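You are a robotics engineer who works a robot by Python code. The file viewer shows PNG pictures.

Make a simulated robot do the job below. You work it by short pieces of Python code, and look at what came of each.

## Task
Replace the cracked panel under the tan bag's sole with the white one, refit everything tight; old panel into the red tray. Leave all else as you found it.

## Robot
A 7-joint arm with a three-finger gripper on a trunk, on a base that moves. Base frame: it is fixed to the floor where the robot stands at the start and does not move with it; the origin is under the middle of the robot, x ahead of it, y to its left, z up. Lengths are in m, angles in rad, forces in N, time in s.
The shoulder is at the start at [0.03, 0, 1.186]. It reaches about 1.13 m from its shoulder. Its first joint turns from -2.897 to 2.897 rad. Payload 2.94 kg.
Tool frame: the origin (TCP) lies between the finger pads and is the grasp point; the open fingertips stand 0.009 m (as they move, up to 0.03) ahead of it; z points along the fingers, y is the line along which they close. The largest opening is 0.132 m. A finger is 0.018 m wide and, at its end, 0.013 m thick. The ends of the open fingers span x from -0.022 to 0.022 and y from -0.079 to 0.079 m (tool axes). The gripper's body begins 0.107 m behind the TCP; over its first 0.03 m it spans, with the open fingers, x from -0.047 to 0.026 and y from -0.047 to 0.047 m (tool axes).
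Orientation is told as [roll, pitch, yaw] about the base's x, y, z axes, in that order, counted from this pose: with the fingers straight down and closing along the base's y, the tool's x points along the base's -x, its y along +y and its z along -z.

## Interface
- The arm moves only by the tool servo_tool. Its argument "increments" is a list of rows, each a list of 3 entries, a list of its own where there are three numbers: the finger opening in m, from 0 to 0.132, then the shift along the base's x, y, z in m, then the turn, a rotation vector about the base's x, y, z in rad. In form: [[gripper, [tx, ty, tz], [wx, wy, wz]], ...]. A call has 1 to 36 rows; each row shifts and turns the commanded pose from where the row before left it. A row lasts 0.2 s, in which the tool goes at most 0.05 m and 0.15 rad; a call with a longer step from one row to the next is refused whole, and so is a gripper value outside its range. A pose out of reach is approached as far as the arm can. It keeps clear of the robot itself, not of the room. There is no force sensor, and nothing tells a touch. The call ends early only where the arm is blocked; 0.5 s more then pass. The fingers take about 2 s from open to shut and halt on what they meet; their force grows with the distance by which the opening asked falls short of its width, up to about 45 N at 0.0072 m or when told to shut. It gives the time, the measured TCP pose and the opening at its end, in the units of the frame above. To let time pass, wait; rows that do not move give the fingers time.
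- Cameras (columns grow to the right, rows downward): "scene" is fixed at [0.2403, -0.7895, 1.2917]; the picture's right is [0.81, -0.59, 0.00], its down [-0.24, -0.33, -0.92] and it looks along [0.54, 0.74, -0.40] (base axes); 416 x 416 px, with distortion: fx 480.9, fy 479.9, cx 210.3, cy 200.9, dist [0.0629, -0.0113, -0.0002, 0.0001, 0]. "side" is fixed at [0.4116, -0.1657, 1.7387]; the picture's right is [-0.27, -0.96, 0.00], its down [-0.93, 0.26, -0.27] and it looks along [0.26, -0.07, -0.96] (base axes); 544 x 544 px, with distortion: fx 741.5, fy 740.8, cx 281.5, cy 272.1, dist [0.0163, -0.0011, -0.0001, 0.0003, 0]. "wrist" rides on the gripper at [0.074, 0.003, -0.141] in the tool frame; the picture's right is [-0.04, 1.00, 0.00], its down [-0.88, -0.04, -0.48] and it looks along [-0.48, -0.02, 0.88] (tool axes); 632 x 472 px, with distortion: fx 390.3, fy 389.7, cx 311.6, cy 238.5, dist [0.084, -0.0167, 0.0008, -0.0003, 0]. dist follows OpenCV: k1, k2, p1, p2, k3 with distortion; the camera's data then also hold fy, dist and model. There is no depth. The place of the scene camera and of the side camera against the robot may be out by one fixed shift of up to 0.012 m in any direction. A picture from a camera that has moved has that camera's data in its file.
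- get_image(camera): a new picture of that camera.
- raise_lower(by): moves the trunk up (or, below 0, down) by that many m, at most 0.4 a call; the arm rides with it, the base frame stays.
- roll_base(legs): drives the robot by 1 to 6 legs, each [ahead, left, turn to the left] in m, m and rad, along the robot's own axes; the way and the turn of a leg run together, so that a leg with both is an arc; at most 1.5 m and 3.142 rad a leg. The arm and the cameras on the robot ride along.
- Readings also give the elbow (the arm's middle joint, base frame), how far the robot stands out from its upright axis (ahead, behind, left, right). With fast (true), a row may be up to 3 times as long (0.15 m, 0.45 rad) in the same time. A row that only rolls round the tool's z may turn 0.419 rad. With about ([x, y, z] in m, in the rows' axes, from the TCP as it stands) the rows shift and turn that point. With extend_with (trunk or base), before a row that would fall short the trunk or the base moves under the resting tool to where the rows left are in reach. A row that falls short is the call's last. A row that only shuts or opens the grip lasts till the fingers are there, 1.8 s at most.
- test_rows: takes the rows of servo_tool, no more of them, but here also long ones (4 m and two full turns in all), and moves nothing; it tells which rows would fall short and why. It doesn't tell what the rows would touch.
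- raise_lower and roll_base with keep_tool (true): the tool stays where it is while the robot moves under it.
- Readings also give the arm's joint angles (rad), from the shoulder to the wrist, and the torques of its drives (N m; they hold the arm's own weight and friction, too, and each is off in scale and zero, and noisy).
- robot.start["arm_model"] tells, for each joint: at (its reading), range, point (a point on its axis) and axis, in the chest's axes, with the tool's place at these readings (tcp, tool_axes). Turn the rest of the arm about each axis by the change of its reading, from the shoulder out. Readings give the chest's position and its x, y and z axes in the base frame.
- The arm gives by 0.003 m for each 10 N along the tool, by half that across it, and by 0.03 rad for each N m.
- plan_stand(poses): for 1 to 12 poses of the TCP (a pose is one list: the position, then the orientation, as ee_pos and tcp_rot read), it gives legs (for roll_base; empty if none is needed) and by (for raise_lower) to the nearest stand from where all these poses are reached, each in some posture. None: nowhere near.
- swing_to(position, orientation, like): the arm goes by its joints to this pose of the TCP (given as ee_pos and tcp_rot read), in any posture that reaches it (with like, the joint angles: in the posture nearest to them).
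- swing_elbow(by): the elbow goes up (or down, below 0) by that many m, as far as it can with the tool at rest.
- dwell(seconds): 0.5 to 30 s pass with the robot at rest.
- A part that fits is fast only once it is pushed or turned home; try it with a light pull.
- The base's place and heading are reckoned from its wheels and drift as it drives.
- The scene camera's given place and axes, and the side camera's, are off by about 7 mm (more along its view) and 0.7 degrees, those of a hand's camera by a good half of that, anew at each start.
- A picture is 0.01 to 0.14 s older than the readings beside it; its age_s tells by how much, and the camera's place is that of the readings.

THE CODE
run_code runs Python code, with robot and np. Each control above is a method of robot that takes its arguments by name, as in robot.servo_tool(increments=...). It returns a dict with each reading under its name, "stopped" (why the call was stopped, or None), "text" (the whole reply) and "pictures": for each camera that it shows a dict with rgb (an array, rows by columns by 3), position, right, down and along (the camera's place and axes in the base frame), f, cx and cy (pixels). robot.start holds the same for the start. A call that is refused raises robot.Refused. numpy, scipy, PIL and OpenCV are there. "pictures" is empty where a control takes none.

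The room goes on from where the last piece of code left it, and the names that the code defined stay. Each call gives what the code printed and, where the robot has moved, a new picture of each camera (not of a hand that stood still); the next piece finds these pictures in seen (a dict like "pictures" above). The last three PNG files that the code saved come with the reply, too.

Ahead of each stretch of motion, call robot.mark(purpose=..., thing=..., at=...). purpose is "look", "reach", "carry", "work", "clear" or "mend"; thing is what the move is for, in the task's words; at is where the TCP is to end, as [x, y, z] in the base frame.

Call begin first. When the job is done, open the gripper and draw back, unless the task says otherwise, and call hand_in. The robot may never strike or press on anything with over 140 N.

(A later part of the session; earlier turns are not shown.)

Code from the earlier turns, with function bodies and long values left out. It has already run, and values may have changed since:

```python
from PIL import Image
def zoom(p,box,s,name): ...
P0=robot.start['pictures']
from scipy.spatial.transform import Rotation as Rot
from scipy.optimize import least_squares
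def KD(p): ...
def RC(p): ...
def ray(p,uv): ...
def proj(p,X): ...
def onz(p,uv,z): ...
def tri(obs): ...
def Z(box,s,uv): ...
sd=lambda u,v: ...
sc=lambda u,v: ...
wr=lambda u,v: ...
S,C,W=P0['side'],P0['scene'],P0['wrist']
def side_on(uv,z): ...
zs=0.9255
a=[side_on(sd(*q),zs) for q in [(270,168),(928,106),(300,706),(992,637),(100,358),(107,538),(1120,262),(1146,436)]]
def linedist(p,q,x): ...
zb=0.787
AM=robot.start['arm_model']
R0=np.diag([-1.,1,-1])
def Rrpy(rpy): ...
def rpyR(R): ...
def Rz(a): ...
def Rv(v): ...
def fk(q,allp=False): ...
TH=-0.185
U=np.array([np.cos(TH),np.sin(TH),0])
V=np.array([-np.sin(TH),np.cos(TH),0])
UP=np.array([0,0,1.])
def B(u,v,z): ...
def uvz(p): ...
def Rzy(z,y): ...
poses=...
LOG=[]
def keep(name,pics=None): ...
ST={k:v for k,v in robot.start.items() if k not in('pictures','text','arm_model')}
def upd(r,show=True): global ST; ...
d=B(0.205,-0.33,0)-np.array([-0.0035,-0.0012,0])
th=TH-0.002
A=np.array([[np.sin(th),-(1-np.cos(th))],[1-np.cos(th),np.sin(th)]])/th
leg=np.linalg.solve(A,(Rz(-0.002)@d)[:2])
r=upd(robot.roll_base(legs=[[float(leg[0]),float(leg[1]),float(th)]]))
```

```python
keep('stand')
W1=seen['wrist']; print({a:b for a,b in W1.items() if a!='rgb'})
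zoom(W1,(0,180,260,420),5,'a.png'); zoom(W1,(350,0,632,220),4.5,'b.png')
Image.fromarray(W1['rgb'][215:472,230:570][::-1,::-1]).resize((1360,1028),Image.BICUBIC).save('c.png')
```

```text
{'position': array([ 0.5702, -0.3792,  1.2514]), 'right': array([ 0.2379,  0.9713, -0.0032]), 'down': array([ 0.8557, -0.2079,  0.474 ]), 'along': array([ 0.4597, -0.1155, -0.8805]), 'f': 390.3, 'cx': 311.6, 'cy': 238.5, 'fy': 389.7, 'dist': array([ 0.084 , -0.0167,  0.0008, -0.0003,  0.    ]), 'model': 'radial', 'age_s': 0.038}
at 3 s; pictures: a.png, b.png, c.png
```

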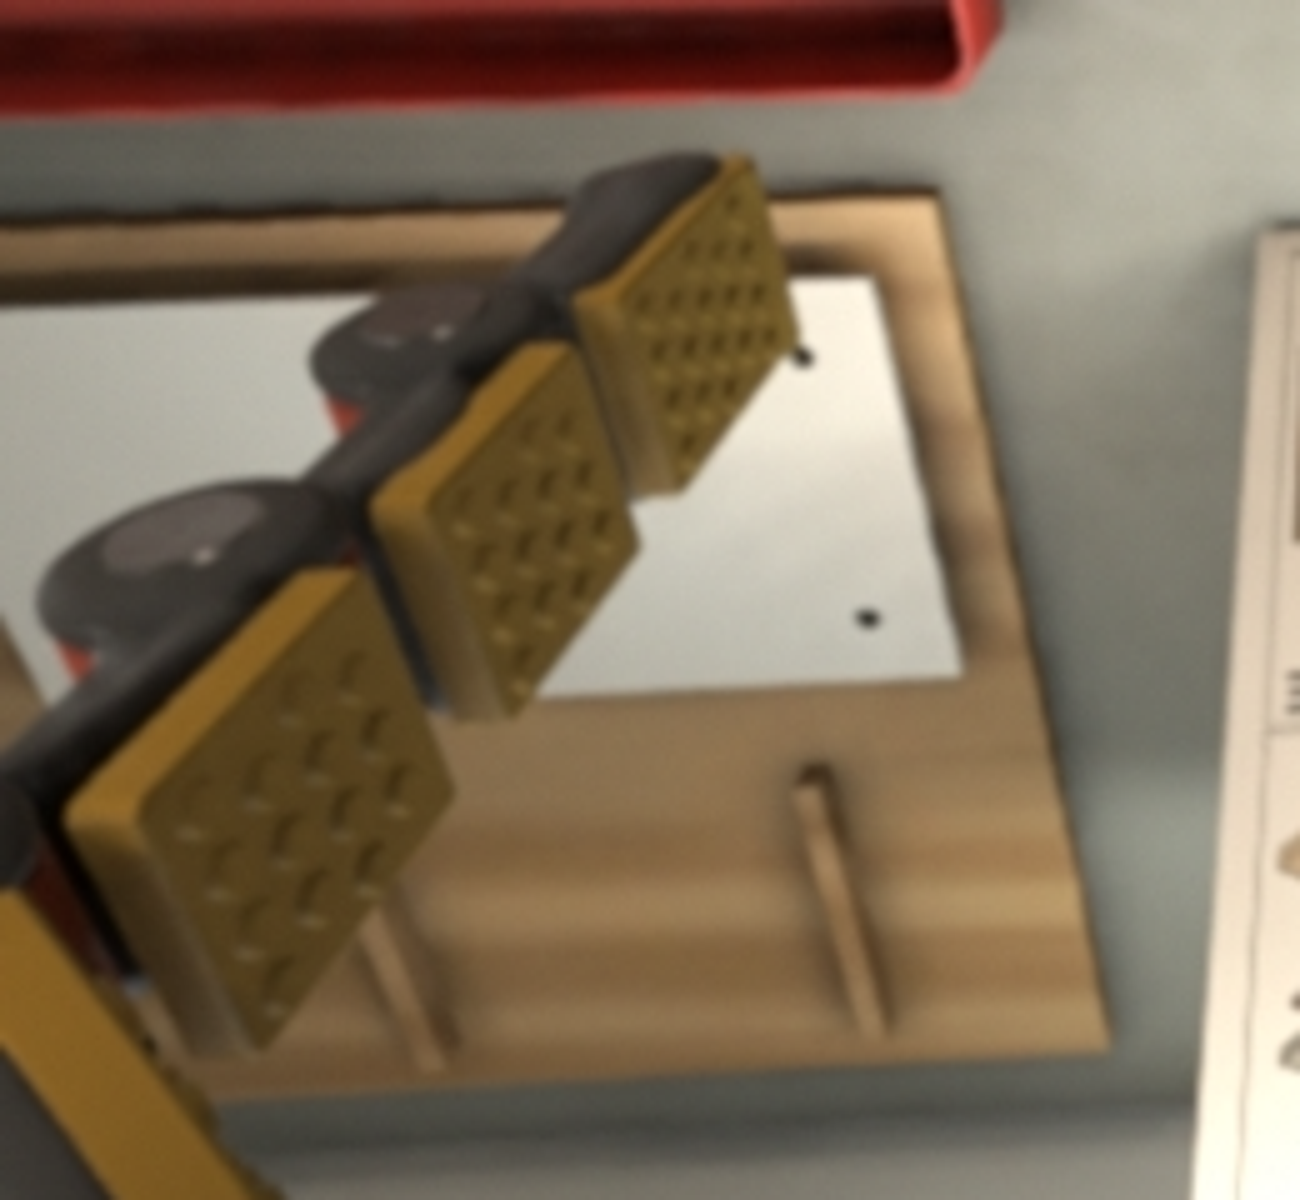

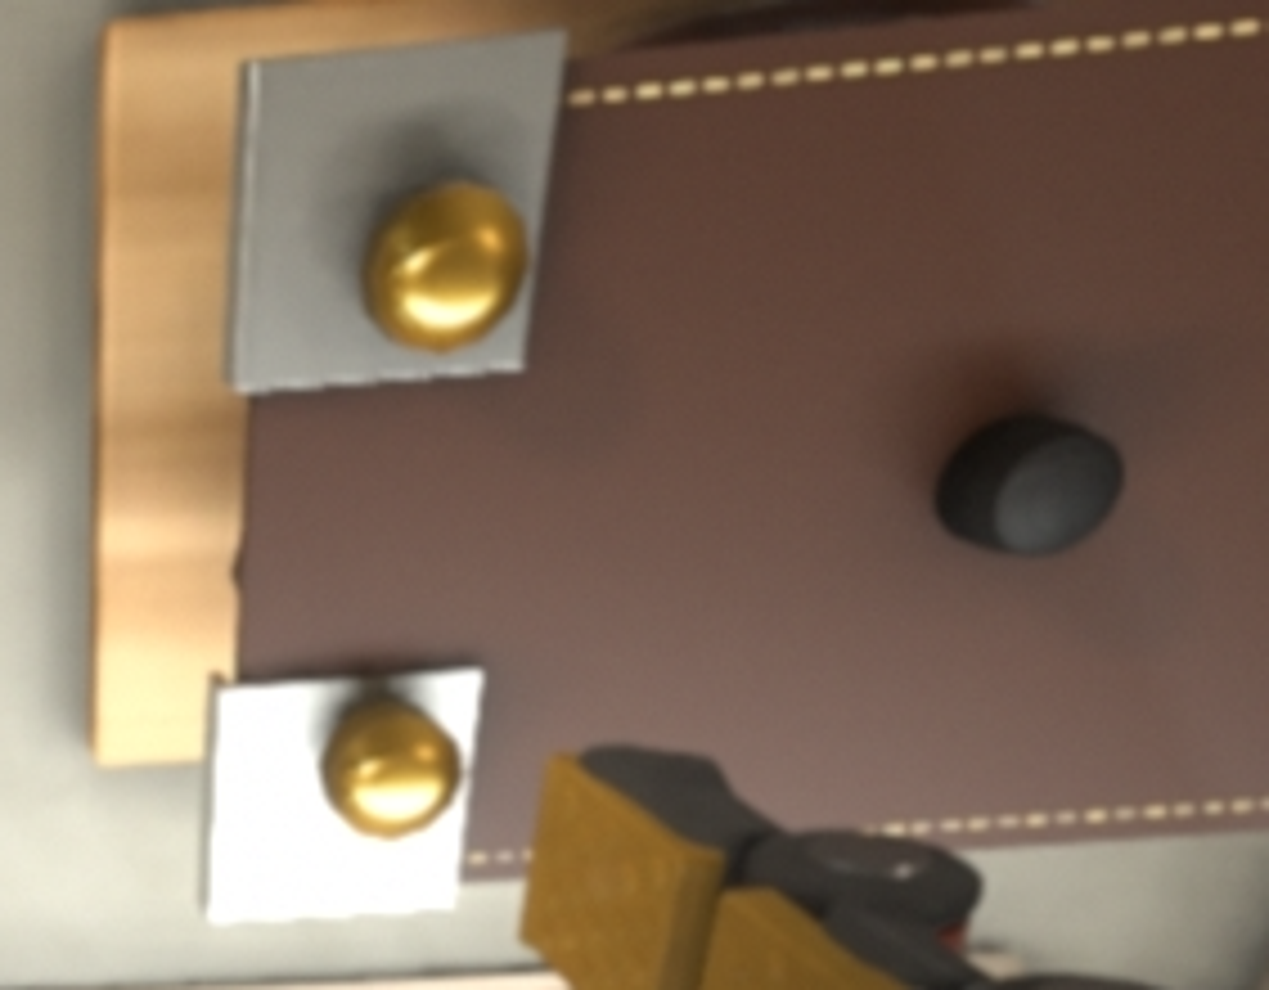

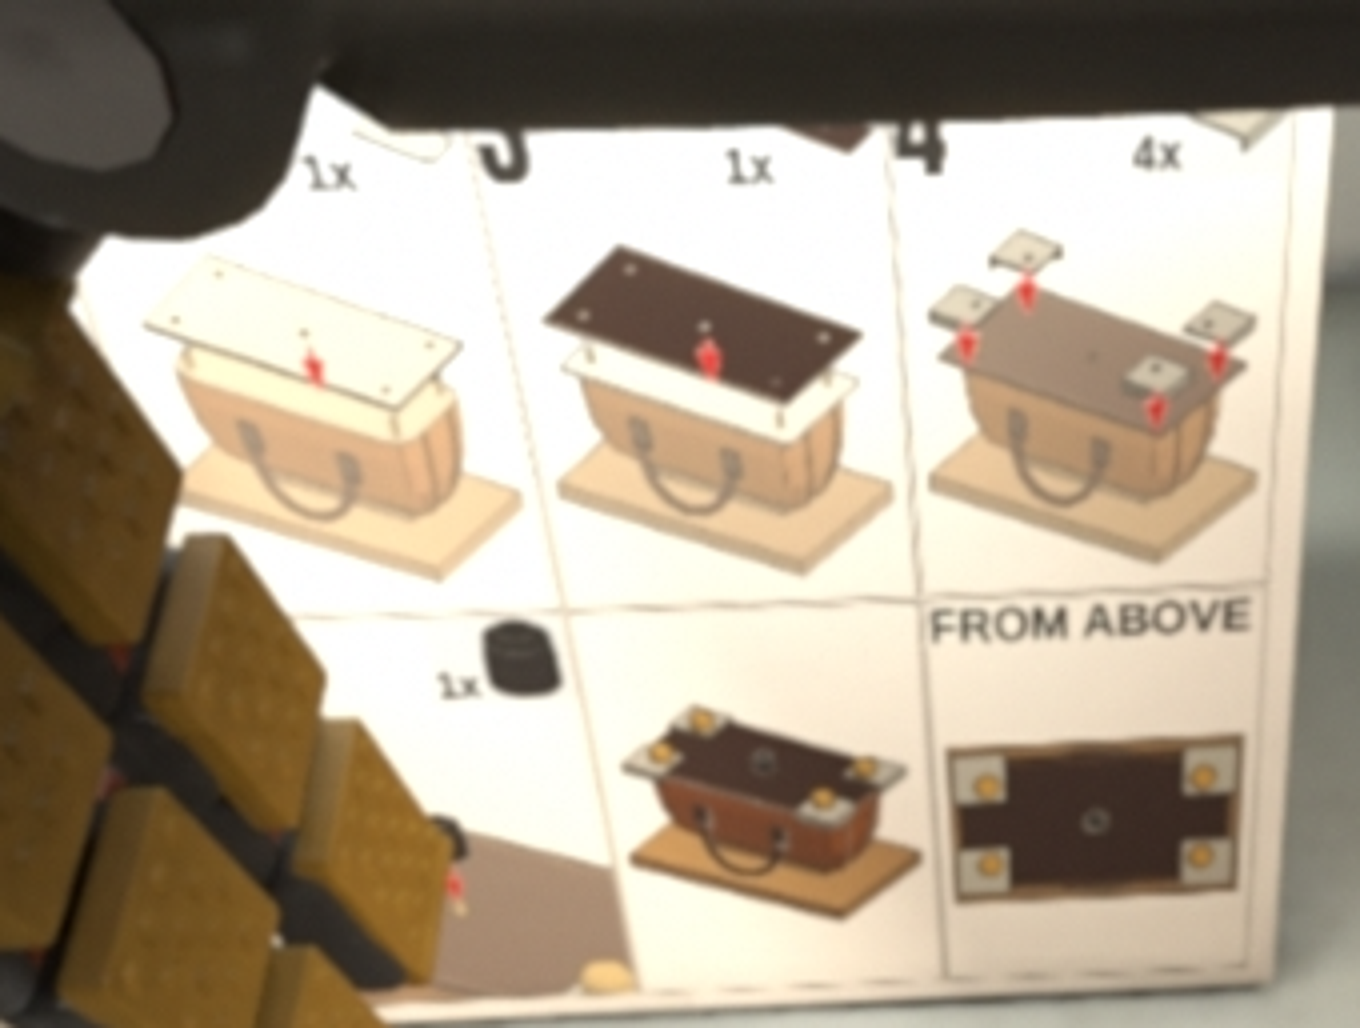

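```python
wa=lambda u,v:Z((0,180),5,(u,v)); wb=lambda u,v:Z((350,0),4.5,(u,v)); sb=lambda u,v:Z((424,0),3,(u,v))
pts={
'white NL':[(W1,wa(875,277)),(S,sb(279,433))],
'white FL':[(W1,wa(964,675)),(S,sb(236,180))],
'hole N':[(W1,wa(802,357)),(S,sb(321,385))],
'hole F':[(W1,wa(868,618)),(S,sb(290,218))],
'board2 NL':[(W1,wa(937,198)),(S,sb(241,478))],
'rail near':[(W1,wa(808,788)),(S,sb(327,98))],
'tray FL':[(W1,wa(962,82)),(S,sb(226,545))],
'plNR':[(W1,wb(245,63)),(S,sd(1188,625)),(C,sc(365,530))],
'plFR':[(W1,wb(207,922)),(S,sd(1115,71)),(C,sc(800,413))],
'plNRin':[(W1,wb(524,368)),(S,sd(973,456))],
'plFRin':[(W1,wb(484,670)),(S,sd(948,262)),(C,sc(587,378))],
'footNR':[(W1,wb(445,265)),(S,sd(1049,510)),(C,sc(416,430))],
'footFR':[(W1,wb(391,768)),(S,sd(1008,188)),(C,sc(659,373))],
'stud':[(W1,wb(1030,485)),(S,sd(621,386)),(C,sc(393,273))],
'sheetR':[(W1,wa(1260,232)),(S,Z((100,0),3.5,(1203,540)))],
}
for k,o in pts.items():
    X,r=tri(o); print(k,X,uvz(X),np.round(r,1).tolist())
for n,q in dict(railfar=(877,1033),rail2far=(432,1066),boardfar=(1110,1045)).items(): print(n,uvz(onz(W1,wa(*q),0.812)))
def toolpose(st=None):
    st=st or ST; return np.array(st['ee_pos'],float),Rrpy(st['tcp_rot'])
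p,R=toolpose()
print('cam in tool',R.T@(W1['position']-p),RC(W1)@R)
tips=[[0.009,-0.066,0.009],[-0.009,-0.066,0.009],[0.022,0.066,0.009],[0.004,0.066,0.009],[-0.004,0.066,0.009],[-0.022,0.066,0.009]]
print(proj(W1,[p+R@np.array(t) for t in tips]))
zoom(W1,(430,140,560,320),7,'a.png'); zoom(W1,(80,190,190,300),8,'b.png'); zoom(seen['scene'],(200,0,380,190),6,'c.png')
```

```text
white NL [ 0.6955 -0.5272  0.9567] [ 0.7806 -0.3903  0.9567] [[3.8, 1.7], [2.7, 1.2]]
white FL [ 0.8688 -0.615   0.8273] [ 0.9671 -0.4447  0.8273] [[4.4, -0.2], [4.3, -0.1]]
hole N [ 0.7257 -0.5691  0.9162] [ 0.818  -0.4259  0.9162] [[2.9, 1.5], [2.2, 1.2]]
hole F [ 0.8345 -0.6227  0.8444] [ 0.9348 -0.4585  0.8444] [[4.5, 0.6], [4.1, 0.6]]
board2 NL [ 0.6493 -0.468   1.0492] [ 0.7243 -0.3406  1.0492] [[7.8, 2.5], [4.3, 1.3]]
rail near [ 0.8937 -0.6679  0.8321] [ 1.0013 -0.4921  0.8321] [[5.0, 0.7], [4.8, 0.9]]
tray FL [-0.3935  0.888   4.2863] [-0.5501  0.8004  4.2863] [[-0.0, 0.4], [-0.1, 0.9]]
plNR [ 0.5768 -0.3069  0.9271] [ 0.6235 -0.1956  0.9271] [[12.1, -8.5], [4.8, -5.7], [-0.3, 3.0]]
plFR [ 0.7215 -0.3326  0.9307] [ 0.7704 -0.1942  0.9307] [[9.3, -2.3], [5.8, -4.4], [-0.9, 2.3]]
plNRin [ 0.6403 -0.2643  0.8907] [ 0.678  -0.142   0.8907] [[-0.7, -2.5], [-0.7, -1.6]]
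plFRin [ 0.684  -0.276   0.9291] [ 0.7231 -0.1455  0.9291] [[11.5, -3.8], [5.5, -5.2], [-0.7, 2.9]]
footNR [ 0.6128 -0.281   0.9356] [ 0.654  -0.1634  0.9356] [[12.4, -6.6], [4.9, -5.9], [-0.8, 3.1]]
footFR [ 0.6964 -0.2957  0.9358] [ 0.7389 -0.1626  0.9358] [[10.9, -2.9], [5.7, -4.8], [-0.8, 2.7]]
stud [ 0.6735 -0.186   0.9324] [ 0.6962 -0.0589  0.9324] [[16.9, -5.4], [4.9, -5.6], [-0.4, 3.8]]
sheetR [ 0.8127 -0.5363  0.6931] [ 0.8975 -0.3777  0.6931] [[1.5, -2.8], [1.6, -3.0]]
railfar [ 1.1174 -0.5106  0.812 ]
rail2far [ 1.12   -0.6483  0.812 ]
boardfar [ 1.128  -0.4394  0.812 ]
cam in tool [ 0.0754  0.0035 -0.1403] [[-0.0411  0.9992  0.0012]
 [-0.8794 -0.0356 -0.4748]
 [-0.4743 -0.0206  0.8801]]
[[151.3463 214.3852]
 [161.1909 251.7231]
 [476.8306 171.8754]
 [469.5827 213.6112]
 [466.6863 230.728 ]
 [460.7798 266.5071]]
at 3 s; pictures: a.png, b.png, c.png
```

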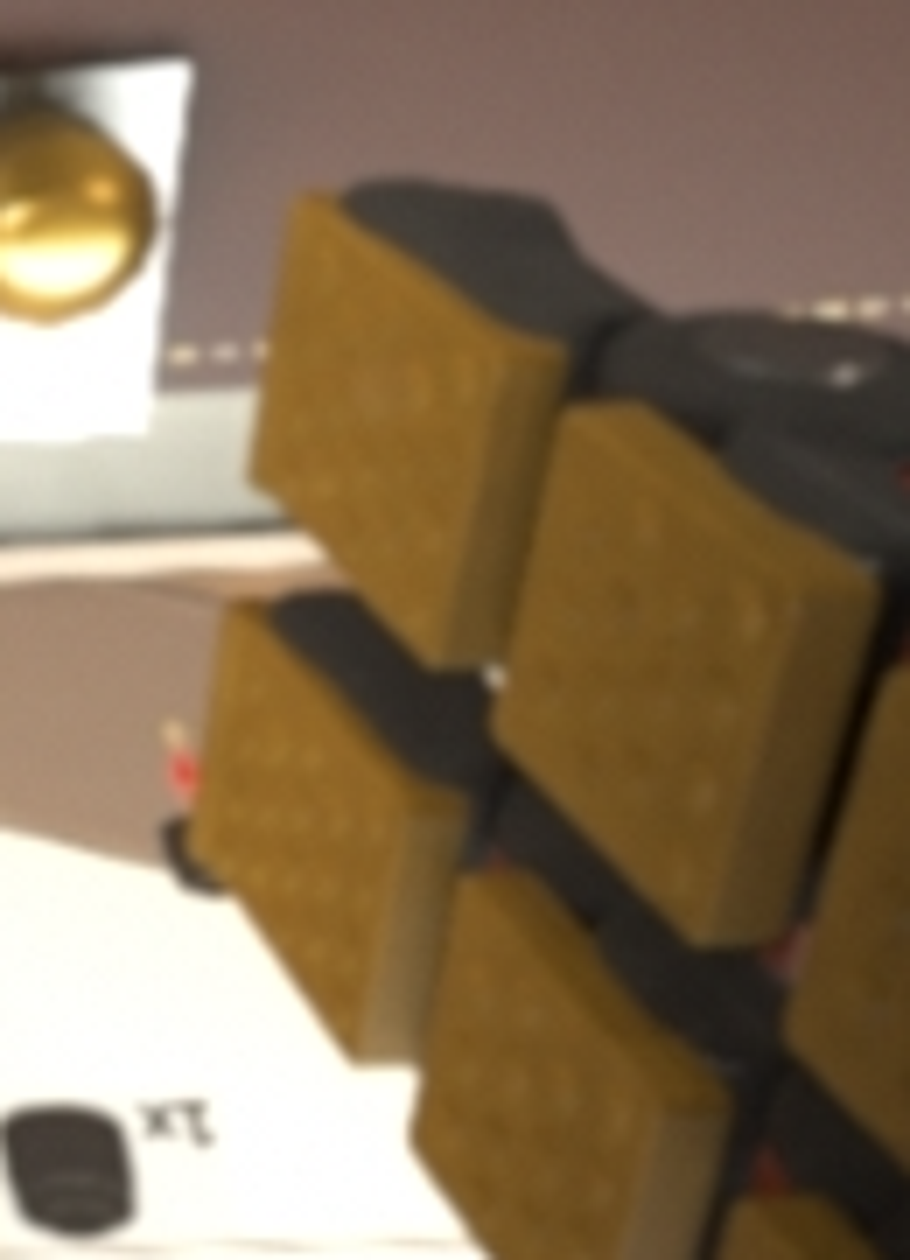

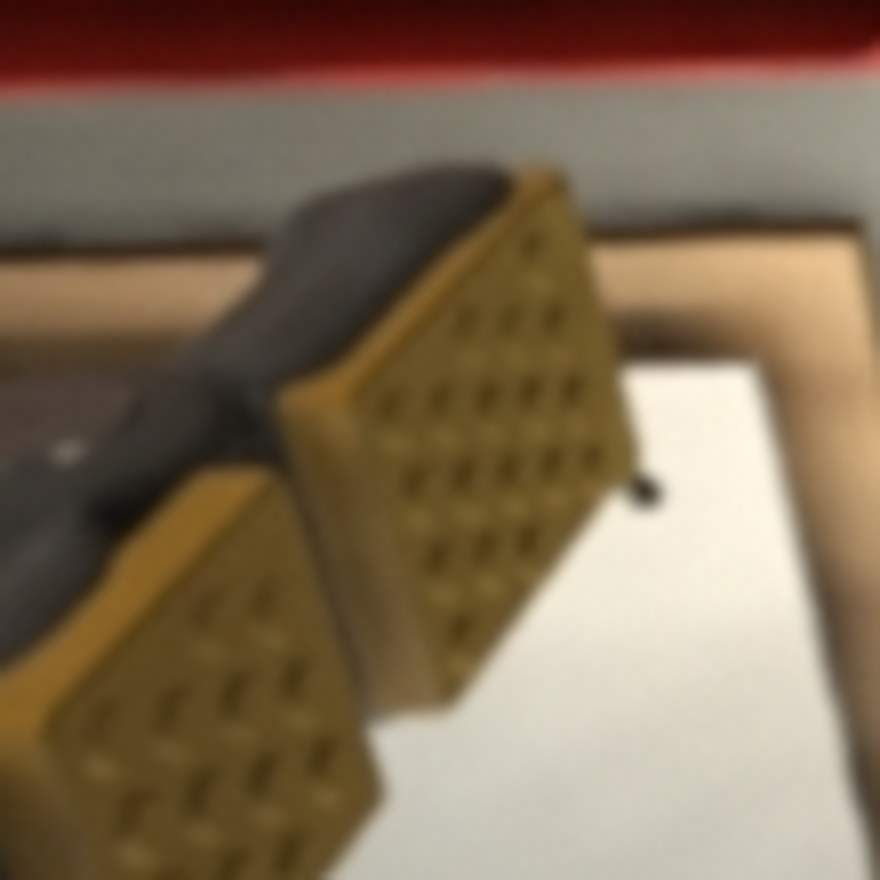

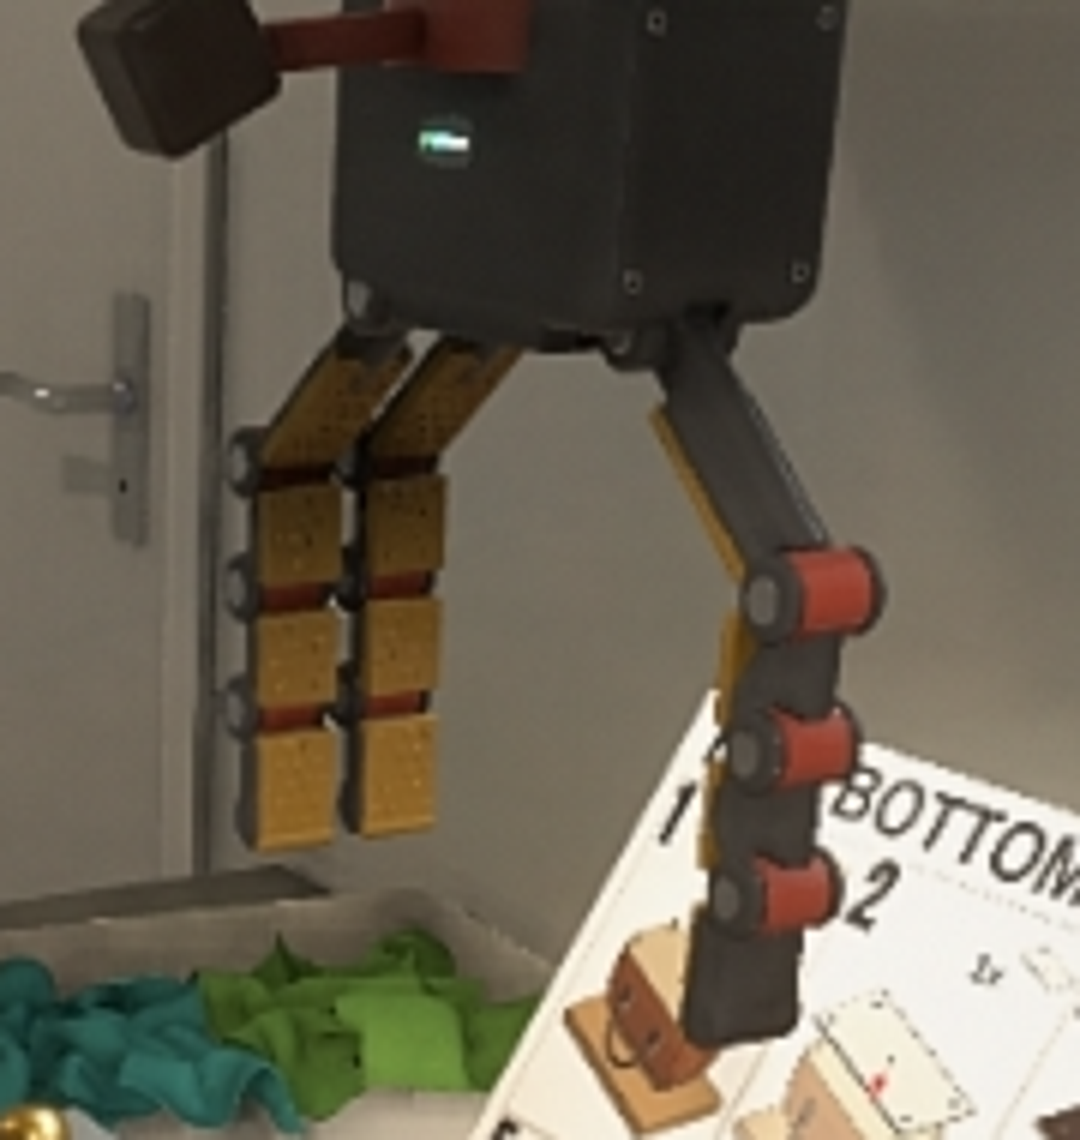

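```python
CMD={'p':np.array(ST['ee_pos'],float),'R':Rrpy(ST['tcp_rot']),'w':0.132}
def yawR(a): return Rrpy([0,0,a])
def plan(wps,v=0.04,wv=0.13,start=None):
    """wps: list of (p,R,w[,v]); None keeps. Rows that flow through the waypoints."""
    st=start or CMD; p,R,w=st['p'].copy(),st['R'].copy(),st['w']; rows=[]
    for wp in wps:
        p1=p if wp[0] is None else np.array(wp[0],float); R1=R if wp[1] is None else wp[1]; w1=w if wp[2] is None else wp[2]
        vv=wp[3] if len(wp)>3 else v
        rv=Rot.from_matrix(R1@R.T).as_rotvec() 
        n=max(1,int(np.ceil(max(np.linalg.norm(p1-p)/vv,np.linalg.norm(rv)/wv)-1e-9)))
        for i in range(n): rows.append([float(w1),((p1-p)/n).tolist(),(rv/n).tolist()])
        p,R,w=p1,R1,w1
    return rows
def spline(wps,v=0.045,wv=0.14,ease=True):
    """rounded path through waypoints (p,R,w), with soft start and end"""
    P=[CMD['p'].copy()];Rs=[CMD['R'].copy()];Ws=[CMD['w']]
    for wp in wps:
        P.append(P[-1] if wp[0] is None else np.array(wp[0],float));Rs.append(Rs[-1] if wp[1] is None else wp[1]);Ws.append(Ws[-1] if wp[2] is None else wp[2])
    rvs=[Rot.from_matrix(Rs[i+1]@Rs[i].T).as_rotvec() for i in range(len(wps))]
    L=[max(np.linalg.norm(P[i+1]-P[i])/(wps[i][3] if len(wps[i])>3 else v),np.linalg.norm(rvs[i])/wv,1e-6) for i in range(len(wps))]
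    cs=np.r_[0,np.cumsum(L)]; T=cs[-1]
    n=int(np.ceil(T+(1 if ease and T>1 else 0)-1e-9)); wt=np.ones(n)
    if ease and n>2: wt[0]=wt[-1]=0.5
    s=np.r_[0,np.cumsum(wt)]/wt.sum()*T
    rows=[];pp,RR=P[0],Rs[0]
    for t in s[1:]:
        i=min(np.searchsorted(cs,t-1e-9)-1,len(L)-1); f=(t-cs[i])/L[i]
        p=P[i]+f*(P[i+1]-P[i]);R=Rv(rvs[i]*f)@Rs[i]
        rows.append([float(Ws[i+1]),(p-pp).tolist(),Rot.from_matrix(R@RR.T).as_rotvec().tolist()]);pp,RR=p,R
    return rows
def run(rows,show=True,**kw):
    for k in range(0,len(rows),36):
        ch=rows[k:k+36]
        r=robot.servo_tool(increments=ch,**kw)
        for g,t,w in ch:
            CMD['p']=CMD['p']+np.array(t);CMD['R']=Rv(w)@CMD['R'];CMD['w']=g
        upd(r,show and k+36>=len(rows))
        if r['stopped']: print('STOPPED',r['text']);break
    if show: print('  meas-cmd mm',(np.array(r['ee_pos'])-CMD['p'])*1000,'mrad',Rot.from_matrix(Rrpy(r['tcp_rot'])@CMD['R'].T).as_rotvec()*1000)
    return r
def keep(name,pics=None):
    pics=pics or seen
    st=dict(ST); st['cmdp']=CMD['p'].copy(); st['cmdR']=CMD['R'].copy(); st['cmdw']=CMD['w']
    LOG.append((name,{k:dict(v) for k,v in pics.items()},st)); return LOG[-1][1]
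def snap(name,cams=('wrist','side','scene')):
    pics={c:robot.get_image(camera=c)['pictures'][c] for c in cams}
    return keep(name,pics)
LOG[1][2].update(cmdp=CMD['p'].copy(),cmdR=CMD['R'].copy(),cmdw=0.132)
for n,q in dict(stud=(1030,485),NR=(445,265),FR=(391,768)).items(): print(n,onz(W1,wb(*q),0.936))
stud0=onz(W1,wb(1030,485),0.936)
tgt=np.array([stud0[0],stud0[1],1.02])
robot.mark(purpose='reach',thing='black stud on the sole',at=[float(stud0[0]),float(stud0[1]),0.96])
r=run(spline([(tgt,yawR(TH),0.05)]))
print(r['pictures'].keys())
```

```text
stud [ 0.6732 -0.1994  0.936 ]
NR [ 0.6148 -0.2897  0.936 ]
FR [ 0.6966 -0.3046  0.936 ]
t 5.3 pos [0.6697, -0.1982, 1.019] uvz [ 0.6947 -0.0716  1.019 ] rot [-0.002, 0.002, -0.183] w 0.0507 stop None 
  q [-0.525, 0.127, 0.545, 1.695, 0.003, 0.77, 0.508] tq [-0.47, -17.48, -25.01, -9.87, 0.23, -0.34, -0.08]
  meas-cmd mm [-3.5489  1.1931 -1.    ] mrad [-1.6003  2.3322  2.002 ]
dict_keys([])
at 5 s; pictures: scene, wrist, side
```

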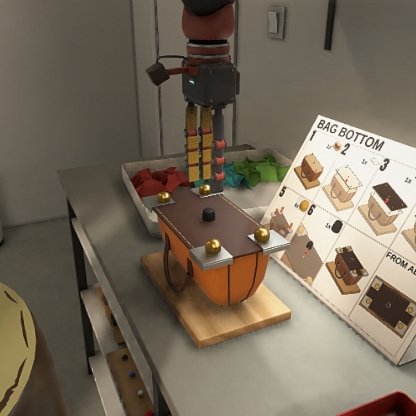

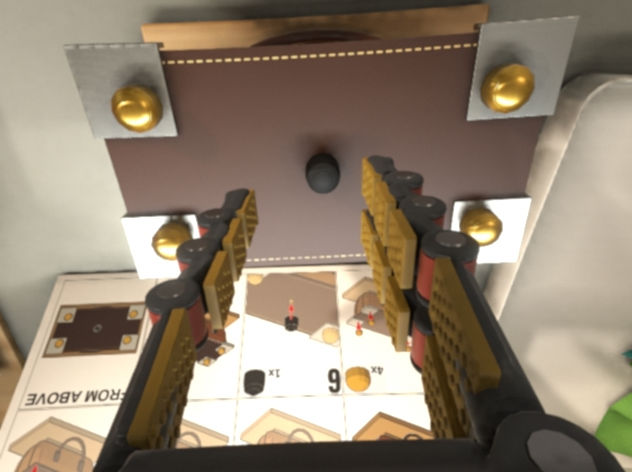

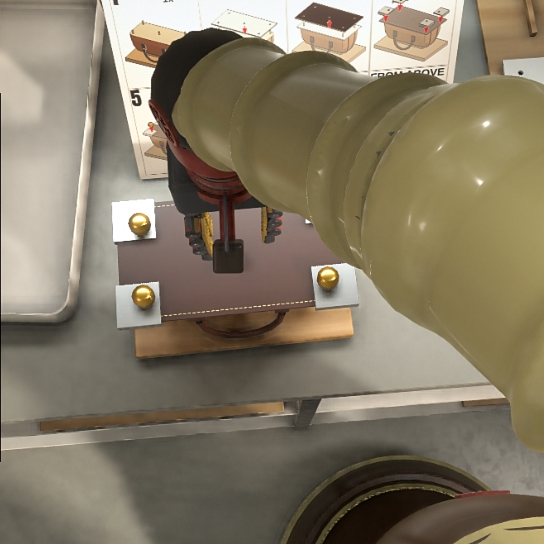

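```python
L2=keep('hover stud'); W2=L2['wrist']
def chk(i):
    n,pics,st=LOG[i]; p,R=toolpose(st); Wc=pics['wrist']
    T,Rt=fk(st['joint angles']); CA=np.array(st['chest axes']).T
    pf=np.array(st['chest position'])+CA@T
    print(n,'cam in tool',R.T@(Wc['position']-p),'rot',Rot.from_matrix(RC(Wc)@R).as_rotvec(),'fk-meas',(pf-p)*1000, Rot.from_matrix(CA@Rt@R.T).as_rotvec()*1000,'chest',st['chest position'],st['robot x, y, heading'])
for i in range(3): chk(i)
zoom(W2,(50,20,270,300),4.5,'a.png'); zoom(W2,(400,0,620,280),4.5,'b.png'); zoom(W2,(200,120,430,290),5.5,'c.png')
```

```text
start cam in tool [ 0.0736  0.0023 -0.1417] rot [ 0.3815  0.3974 -1.5786] fk-meas [-2.6515 -1.8769  2.0972] [ 2.5254 -3.3728  1.1042] chest [0.0049, 0.0014, 1.1851] [-0.0035, -0.0012, 0.002]
stand cam in tool [ 0.0754  0.0035 -0.1403] rot [ 0.381   0.3988 -1.5755] fk-meas [-6.062  -0.3325  2.1806] [ 0.2269 -1.7793  2.3318] chest [0.1488, -0.361, 1.1858] [0.1481, -0.3602, -0.196]
hover stud cam in tool [ 0.0734  0.0029 -0.1419] rot [ 0.3846  0.3978 -1.5789] fk-meas [-1.9345  0.2131  2.8371] [ 3.6702 -5.1688  0.0687] chest [0.1508, -0.3587, 1.1844] [0.1481, -0.3601, -0.196]
at 5 s; pictures: a.png, b.png, c.png
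```

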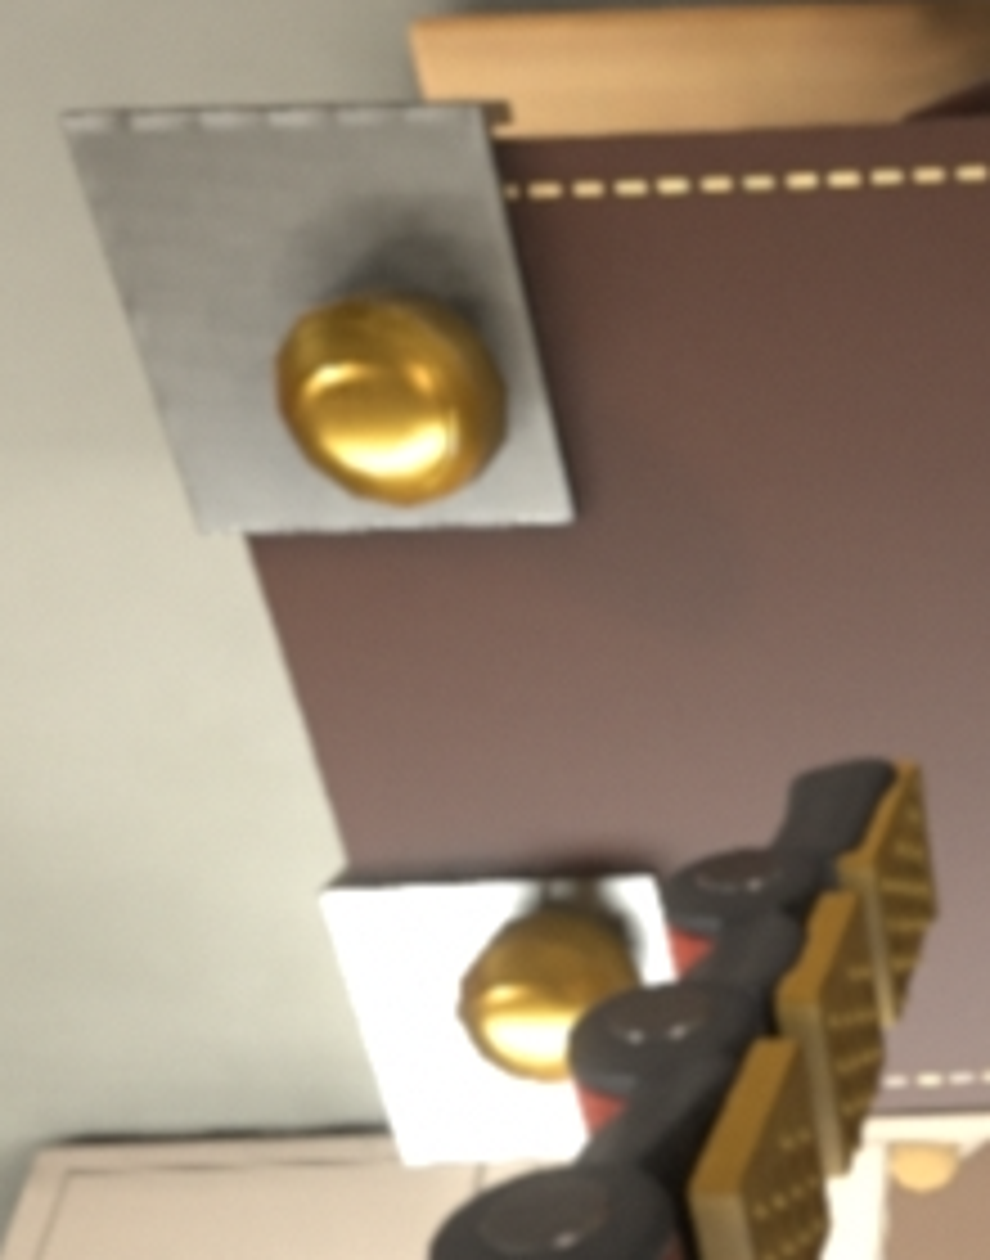

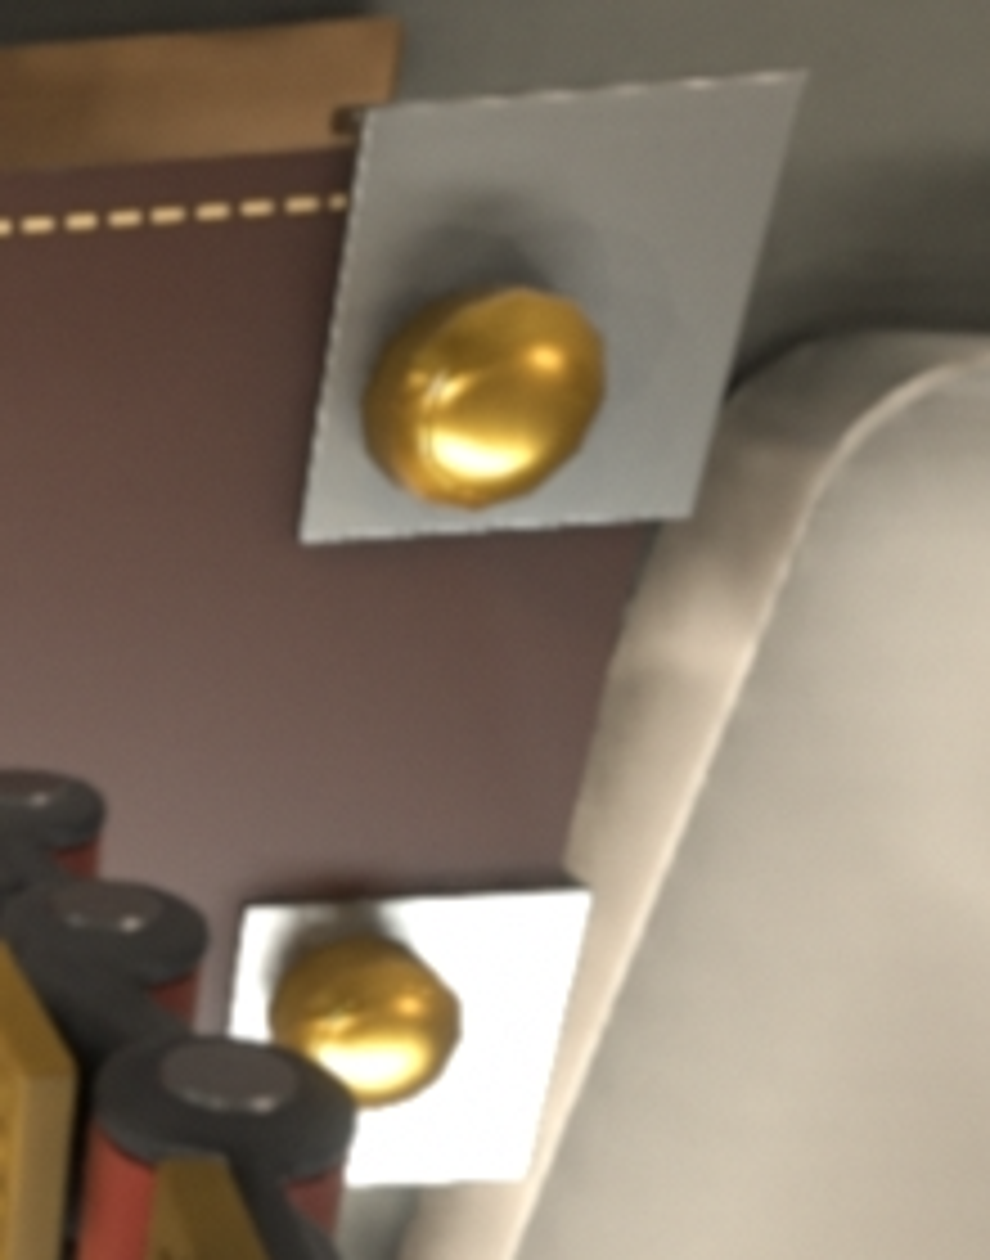

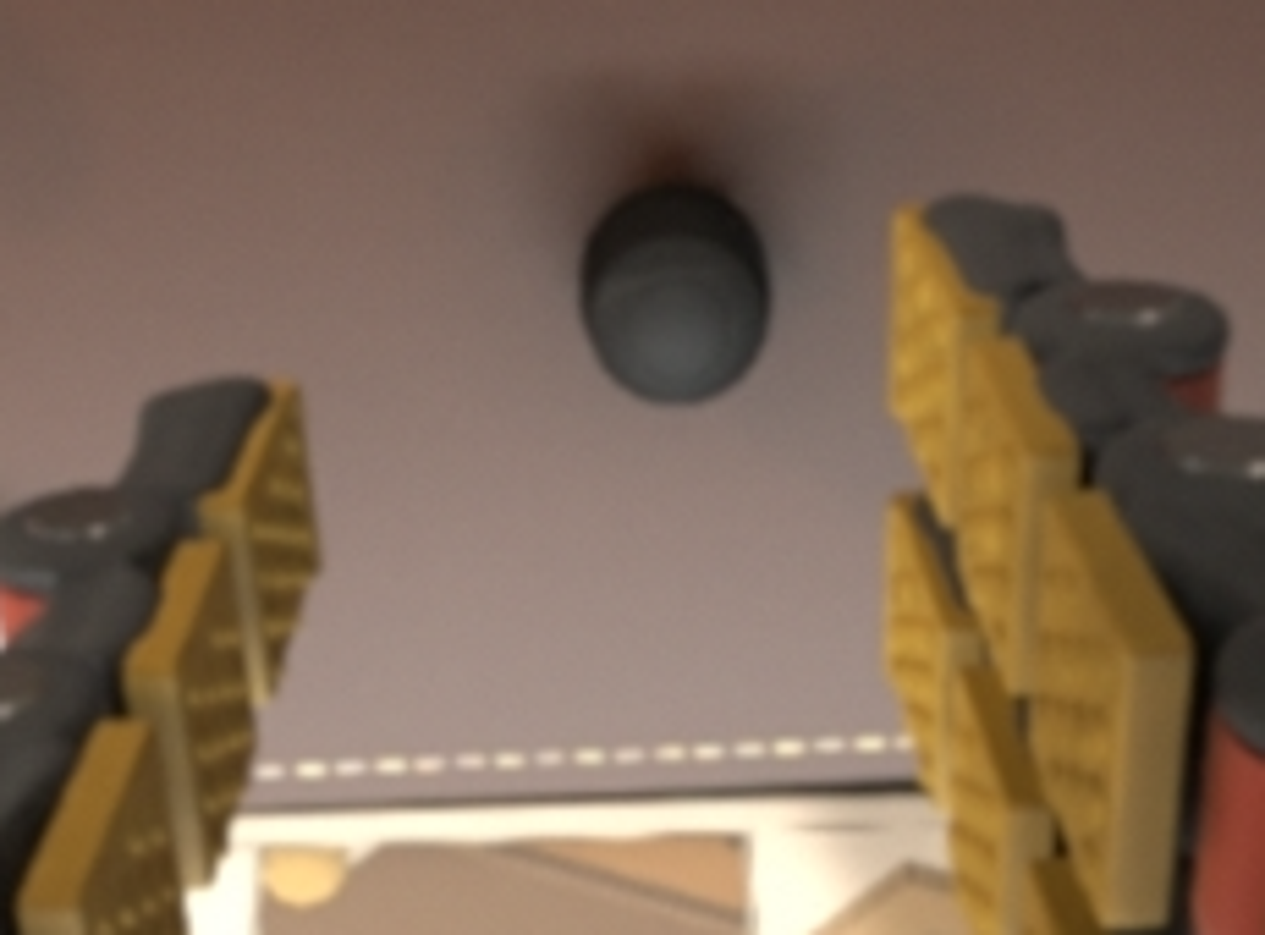

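```python
OBS=[]   # (log index, cam, point name, uv, sigma)
TOBS=[]  # (log index, cam, tool point(x,y,z or name of z), uv, sigma)
def add(i,cam,f,d,s=0.5):
    for k,q in d.items(): OBS.append((i,cam,k,np.array(f(*q)),s))
add(0,'side',sd,dict(FLoo=(76,169),FLoi=(265,153),FLii=(275,326),FLio=(86,345),NLio=(93,545),NLii=(288,524),NLoi=(301,712),NLoo=(100,733),FRoi=(927,88),FRoo=(1115,71),FRio=(1137,244),FRii=(948,262),NRii=(973,456),NRio=(1164,437),NRoo=(1188,625),NRoi=(996,642),bNR=(1165,760),bNL=(185,862)))
w2a=lambda u,v:Z((50,20),4.5,(u,v)); w2b=lambda u,v:Z((400,0),4.5,(u,v)); w2c=lambda u,v:Z((200,120),5.5,(u,v))
add(2,'wrist',w2a,dict(NRoo=(62,113),NRoi=(478,105),NRii=(574,521),NRio=(200,531),FRio=(322,893),FRii=(652,876),FRoo=(404,1165),bNR=(412,27)))
add(2,'wrist',w2b,dict(NLoi=(365,110),NLoo=(808,69),NLio=(691,515),NLii=(301,543),FLii=(247,908),FLio=(591,891),FLoo=(526,1181),bNL=(398,22)))
add(1,'wrist',wb,dict(NRoo=(245,63),NRoi=(567,30),NRii=(524,368),NRio=(232,390),FRio=(218,688),FRii=(484,670),FRoi=(457,910),FRoo=(207,922),bNR=(107,28),bFR=(95,765)))
add(0,'wrist',wr,dict(NLoi=(648,398),NLoo=(858,415),NLio=(853,575),NLii=(658,555),FLii=(668,712),FLio=(853,722),FLoo=(848,851),FLoi=(672,843),bNL=(958,172)),0.8)
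add(0,'scene',sc,dict(NRoo=(365,530),NRio=(514,485),NRoi=(300,447),FRii=(587,378),FRio=(665,448),FRoo=(800,413),FRoi=(717,349),NLoo=(58,190),NLoi=(107,236),NLii=(226,210),FLio=(305,145),FLii=(360,185),FLoi=(468,166),bNR=(348,905),bNL=(52,487),bFR=(805,755)),0.6)
add(1,'wrist',wa,dict(wNL=(875,277),wFL=(964,675),whN=(802,357),whF=(868,618),b2NL=(937,198),rail=(808,788)))
add(0,'side',sb,dict(wNL=(279,433),wFL=(236,180),whN=(321,385),whF=(290,218),b2NL=(241,478),rail=(327,98)))
def addt(i,cam,f,w,zname,qs,s=0.6):
    T=[[0.009,-w/2],[-0.009,-w/2],[0.022,w/2],[0.004,w/2],[-0.004,w/2],[-0.022,w/2]]
    for t,q in zip(T,qs):
        if q is not None: TOBS.append((i,cam,t,zname,np.array(f(*q)),s))
idn=lambda u,v:(u,v)
addt(1,'wrist',idn,0.132,None,[(149.8,211),(159.5,248),(471.6,167.2),(465.1,208.3),(461.6,225.3),(456.2,262.2)],0.8)
addt(1,'scene',lambda u,v:Z((200,0),6,(u,v)),0.132,None,[None,None,(258,850),(330,845),(362,837),(432,831)])
addt(2,'wrist',w2c,0.0507,'z50',[(297,383),(322,567),(893,208),(890,412),(889,498),(884,672)],0.8)
MNT_P=np.array([0.074,0.003,-0.141]); MNT_R=Rv([0.3824,0.3980,-1.5777])
def tool_meas(i):
    n,pics,st=LOG[i]; p,R=toolpose(st)
    if 'wrist' in pics:
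        Wc=pics['wrist']; R2=RC(Wc).T@MNT_R; R=Rv(0.5*Rot.from_matrix(R2@R.T).as_rotvec())@R
        p=0.5*(p+Wc['position']-R@MNT_P)
    return p,R
def mkcam(base,pos,Rc):
    c=dict(base); c['position']=pos; c['right'],c['down'],c['along']=Rc; return c
CAL={}
def BA(extra=None,verbose=True):
    names=sorted({o[2] for o in OBS}); idx=sorted({o[0] for o in OBS if o[1]=='wrist'}|{o[0] for o in TOBS}); zn=sorted({o[3] for o in TOBS if o[3]})
    TM={i:tool_meas(i) for i in idx}
    def unpack(x):
        d=dict(mnt=x[0:6],side=x[6:12],scene=x[12:18],drift=x[18:21]);k=21
        d['tool']={i:x[k+6*j:k+6*j+6] for j,i in enumerate(idx)};k+=6*len(idx)
        d['z']={n:x[k+j] for j,n in enumerate(zn)};k+=len(zn)
        d['pt']={n:x[k+3*j:k+3*j+3] for j,n in enumerate(names)};return d
    def tp(d,i):
        p,R=TM[i];e=d['tool'][i];p=p+e[:3];R=Rv(e[3:])@R
        if i==0: p=Rz(d['drift'][2])@p+np.r_[d['drift'][:2],0];R=Rz(d['drift'][2])@R
        return p,R
    def cam(d,i,c):
        if c=='wrist':
            p,R=tp(d,i);return mkcam(P0[c],p+R@(MNT_P+d['mnt'][:3]),Rv(d['mnt'][3:])@MNT_R@R.T)
        return mkcam(P0[c],P0[c]['position']+d[c][:3],Rv(d[c][3:])@RC(P0[c]))
    grp={}
    for o in OBS: grp.setdefault((o[0] if o[1]=='wrist' else 0,o[1]),[]).append(o)
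    def res(x,det=False):
        d=unpack(x);r=[];D=[]
        for (i,c),os_ in grp.items():
            e=proj(cam(d,i,c),[d['pt'][o[2]] for o in os_])-np.array([o[3] for o in os_])
            r.append((e/np.array([[o[4]] for o in os_])).ravel()); D+=[(i,c,o[2],ee) for o,ee in zip(os_,e)]
        for i,c,t,z,uv,s in TOBS:
            p,R=tp(d,i);e=proj(cam(d,i,c),p+R@np.r_[t,d['z'][z] if z else 0.009])[0]-uv;r.append(e/s);D.append((i,c,'tip',e))
        r+=[d['mnt']/np.r_[[0.003]*3,[0.006]*3],d['side']/np.r_[[0.015]*3,[0.012]*3],d['scene']/np.r_[[0.015]*3,[0.012]*3],d['drift']/0.015]
        for i in idx: r.append(d['tool'][i]/np.r_[[0.001]*3,[0.002]*3])
        if extra: r.append(np.array(extra(d)))
        return D if det else np.concatenate(r)
    x0=np.zeros(21+6*len(idx)).tolist()+[0.03]*len(zn)
    for n in names:
        if n in CAL.get('pt',{}): x0+=list(CAL['pt'][n]);continue
        o=[o for o in OBS if o[2]==n][-1]
        x0+=list(onz(LOG[o[0]][1][o[1]],o[3],0.93 if n[0] in 'NF' else 0.81))
    s=least_squares(res,np.array(x0),loss='soft_l1',f_scale=2,x_scale=0.001)
    d=unpack(s.x);CAL.update(d);CAL['cams']={c:cam(d,0,c) for c in('side','scene')};CAL['wcam']={i:cam(d,i,'wrist') for i in idx};CAL['tp']={i:tp(d,i) for i in idx}
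    if verbose:
        print('cost',s.cost,len(s.fun))
        for k in('mnt','side','scene','drift'): print(k,d[k]*1000)
        for i in idx: print(i,d['tool'][i]*1000)
        print(d['z'])
        for e in res(s.x,True):
            if np.abs(e[3]).max()>1.3: print('  big',e)
    return d
def flat(d):
    zs=np.array([v[2] for k,v in d['pt'].items() if k[:2] in('NL','NR','FL','FR') and len(k)==4]);r=list((zs-zs.mean())/0.0004)
    pt=d['pt']
    r+=[(pt[a][2]-pt[b][2])/0.0004 for a,b in[('wNL','wFL'),('whN','whF'),('wNL','whN'),('bNR','bNL'),('bNR','bFR')]]
    return r
d=BA(flat)
for k,v in d['pt'].items(): print(k,v,uvz(v))
```

```text
cost 27.907042739449174 254
mnt [ 0.2273  0.5619 -1.8962 -2.2567 -5.4273 -1.8351]
side [ 7.4452 -6.5728 -8.0773 -3.654  -5.4541 -7.8284]
scene [-2.8575 -7.3119 -2.4816  5.457  -3.5067 -3.1507]
drift [ 6.4114 -1.8633 -7.8862]
0 [ 0.0279 -0.008  -0.3544  0.2207  0.032  -0.1128]
1 [-0.211  -0.0185 -0.2114 -0.5016  0.1021  0.019 ]
2 [0.163  0.087  0.6346 0.6637 0.163  0.6007]
{'z50': np.float64(0.030454200836978394)}
FLii [ 0.7179 -0.1106  0.9231] [0.726  0.0233 0.9231]
FLio [ 0.7263 -0.0631  0.9228] [0.7256 0.0716 0.9228]
FLoi [ 0.7651 -0.1192  0.9232] [0.7739 0.0236 0.9232]
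FLoo [ 0.7744 -0.0713  0.923 ] [0.7743 0.0723 0.923 ]
FRii [ 0.6878 -0.2804  0.9232] [ 0.7277 -0.1491  0.9232]
FRio [ 0.6795 -0.3283  0.9229] [ 0.7283 -0.1977  0.9229]
FRoi [ 0.7359 -0.2886  0.923 ] [ 0.7764 -0.1483  0.923 ]
FRoo [ 0.7269 -0.3371  0.923 ] [ 0.7765 -0.1976  0.923 ]
NLii [ 0.6665 -0.1015  0.9232] [0.6738 0.0228 0.9232]
NLio [ 0.675  -0.0535  0.9231] [0.6733 0.0716 0.9231]
NLoi [ 0.6186 -0.0933  0.9233] [0.6252 0.0221 0.9233]
NLoo [ 0.627  -0.0448  0.9229] [0.6246 0.0713 0.9229]
NRii [ 0.6364 -0.2713  0.9233] [ 0.6754 -0.1496  0.9233]
NRio [ 0.6276 -0.3195  0.9231] [ 0.6756 -0.1986  0.9231]
NRoi [ 0.5885 -0.2631  0.9234] [ 0.6268 -0.1503  0.9234]
NRoo [ 0.5798 -0.3112  0.9225] [ 0.6272 -0.1993  0.9225]
b2NL [ 0.7611 -0.6061  0.7479] [ 0.8596 -0.4557  0.7479]
bFR [ 0.7348 -0.3436  0.793 ] [ 0.7855 -0.2026  0.793 ]
bNL [ 0.6176 -0.0397  0.7928] [0.6144 0.0746 0.7928]
bNR [ 0.5696 -0.3141  0.7929] [ 0.6177 -0.2039  0.7929]
rail [ 0.918  -0.6943  0.7969] [ 1.0301 -0.5136  0.7969]
wFL [ 0.8887 -0.6353  0.7975] [ 0.9904 -0.461   0.7975]
wNL [ 0.7601 -0.6084  0.7975] [ 0.859  -0.4582  0.7975]
whF [ 0.8626 -0.6532  0.7975] [ 0.968  -0.4834  0.7975]
whN [ 0.7777 -0.6359  0.7975] [ 0.8814 -0.482   0.7975]
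at 5 s; pictures: none, as the robot has not moved
```

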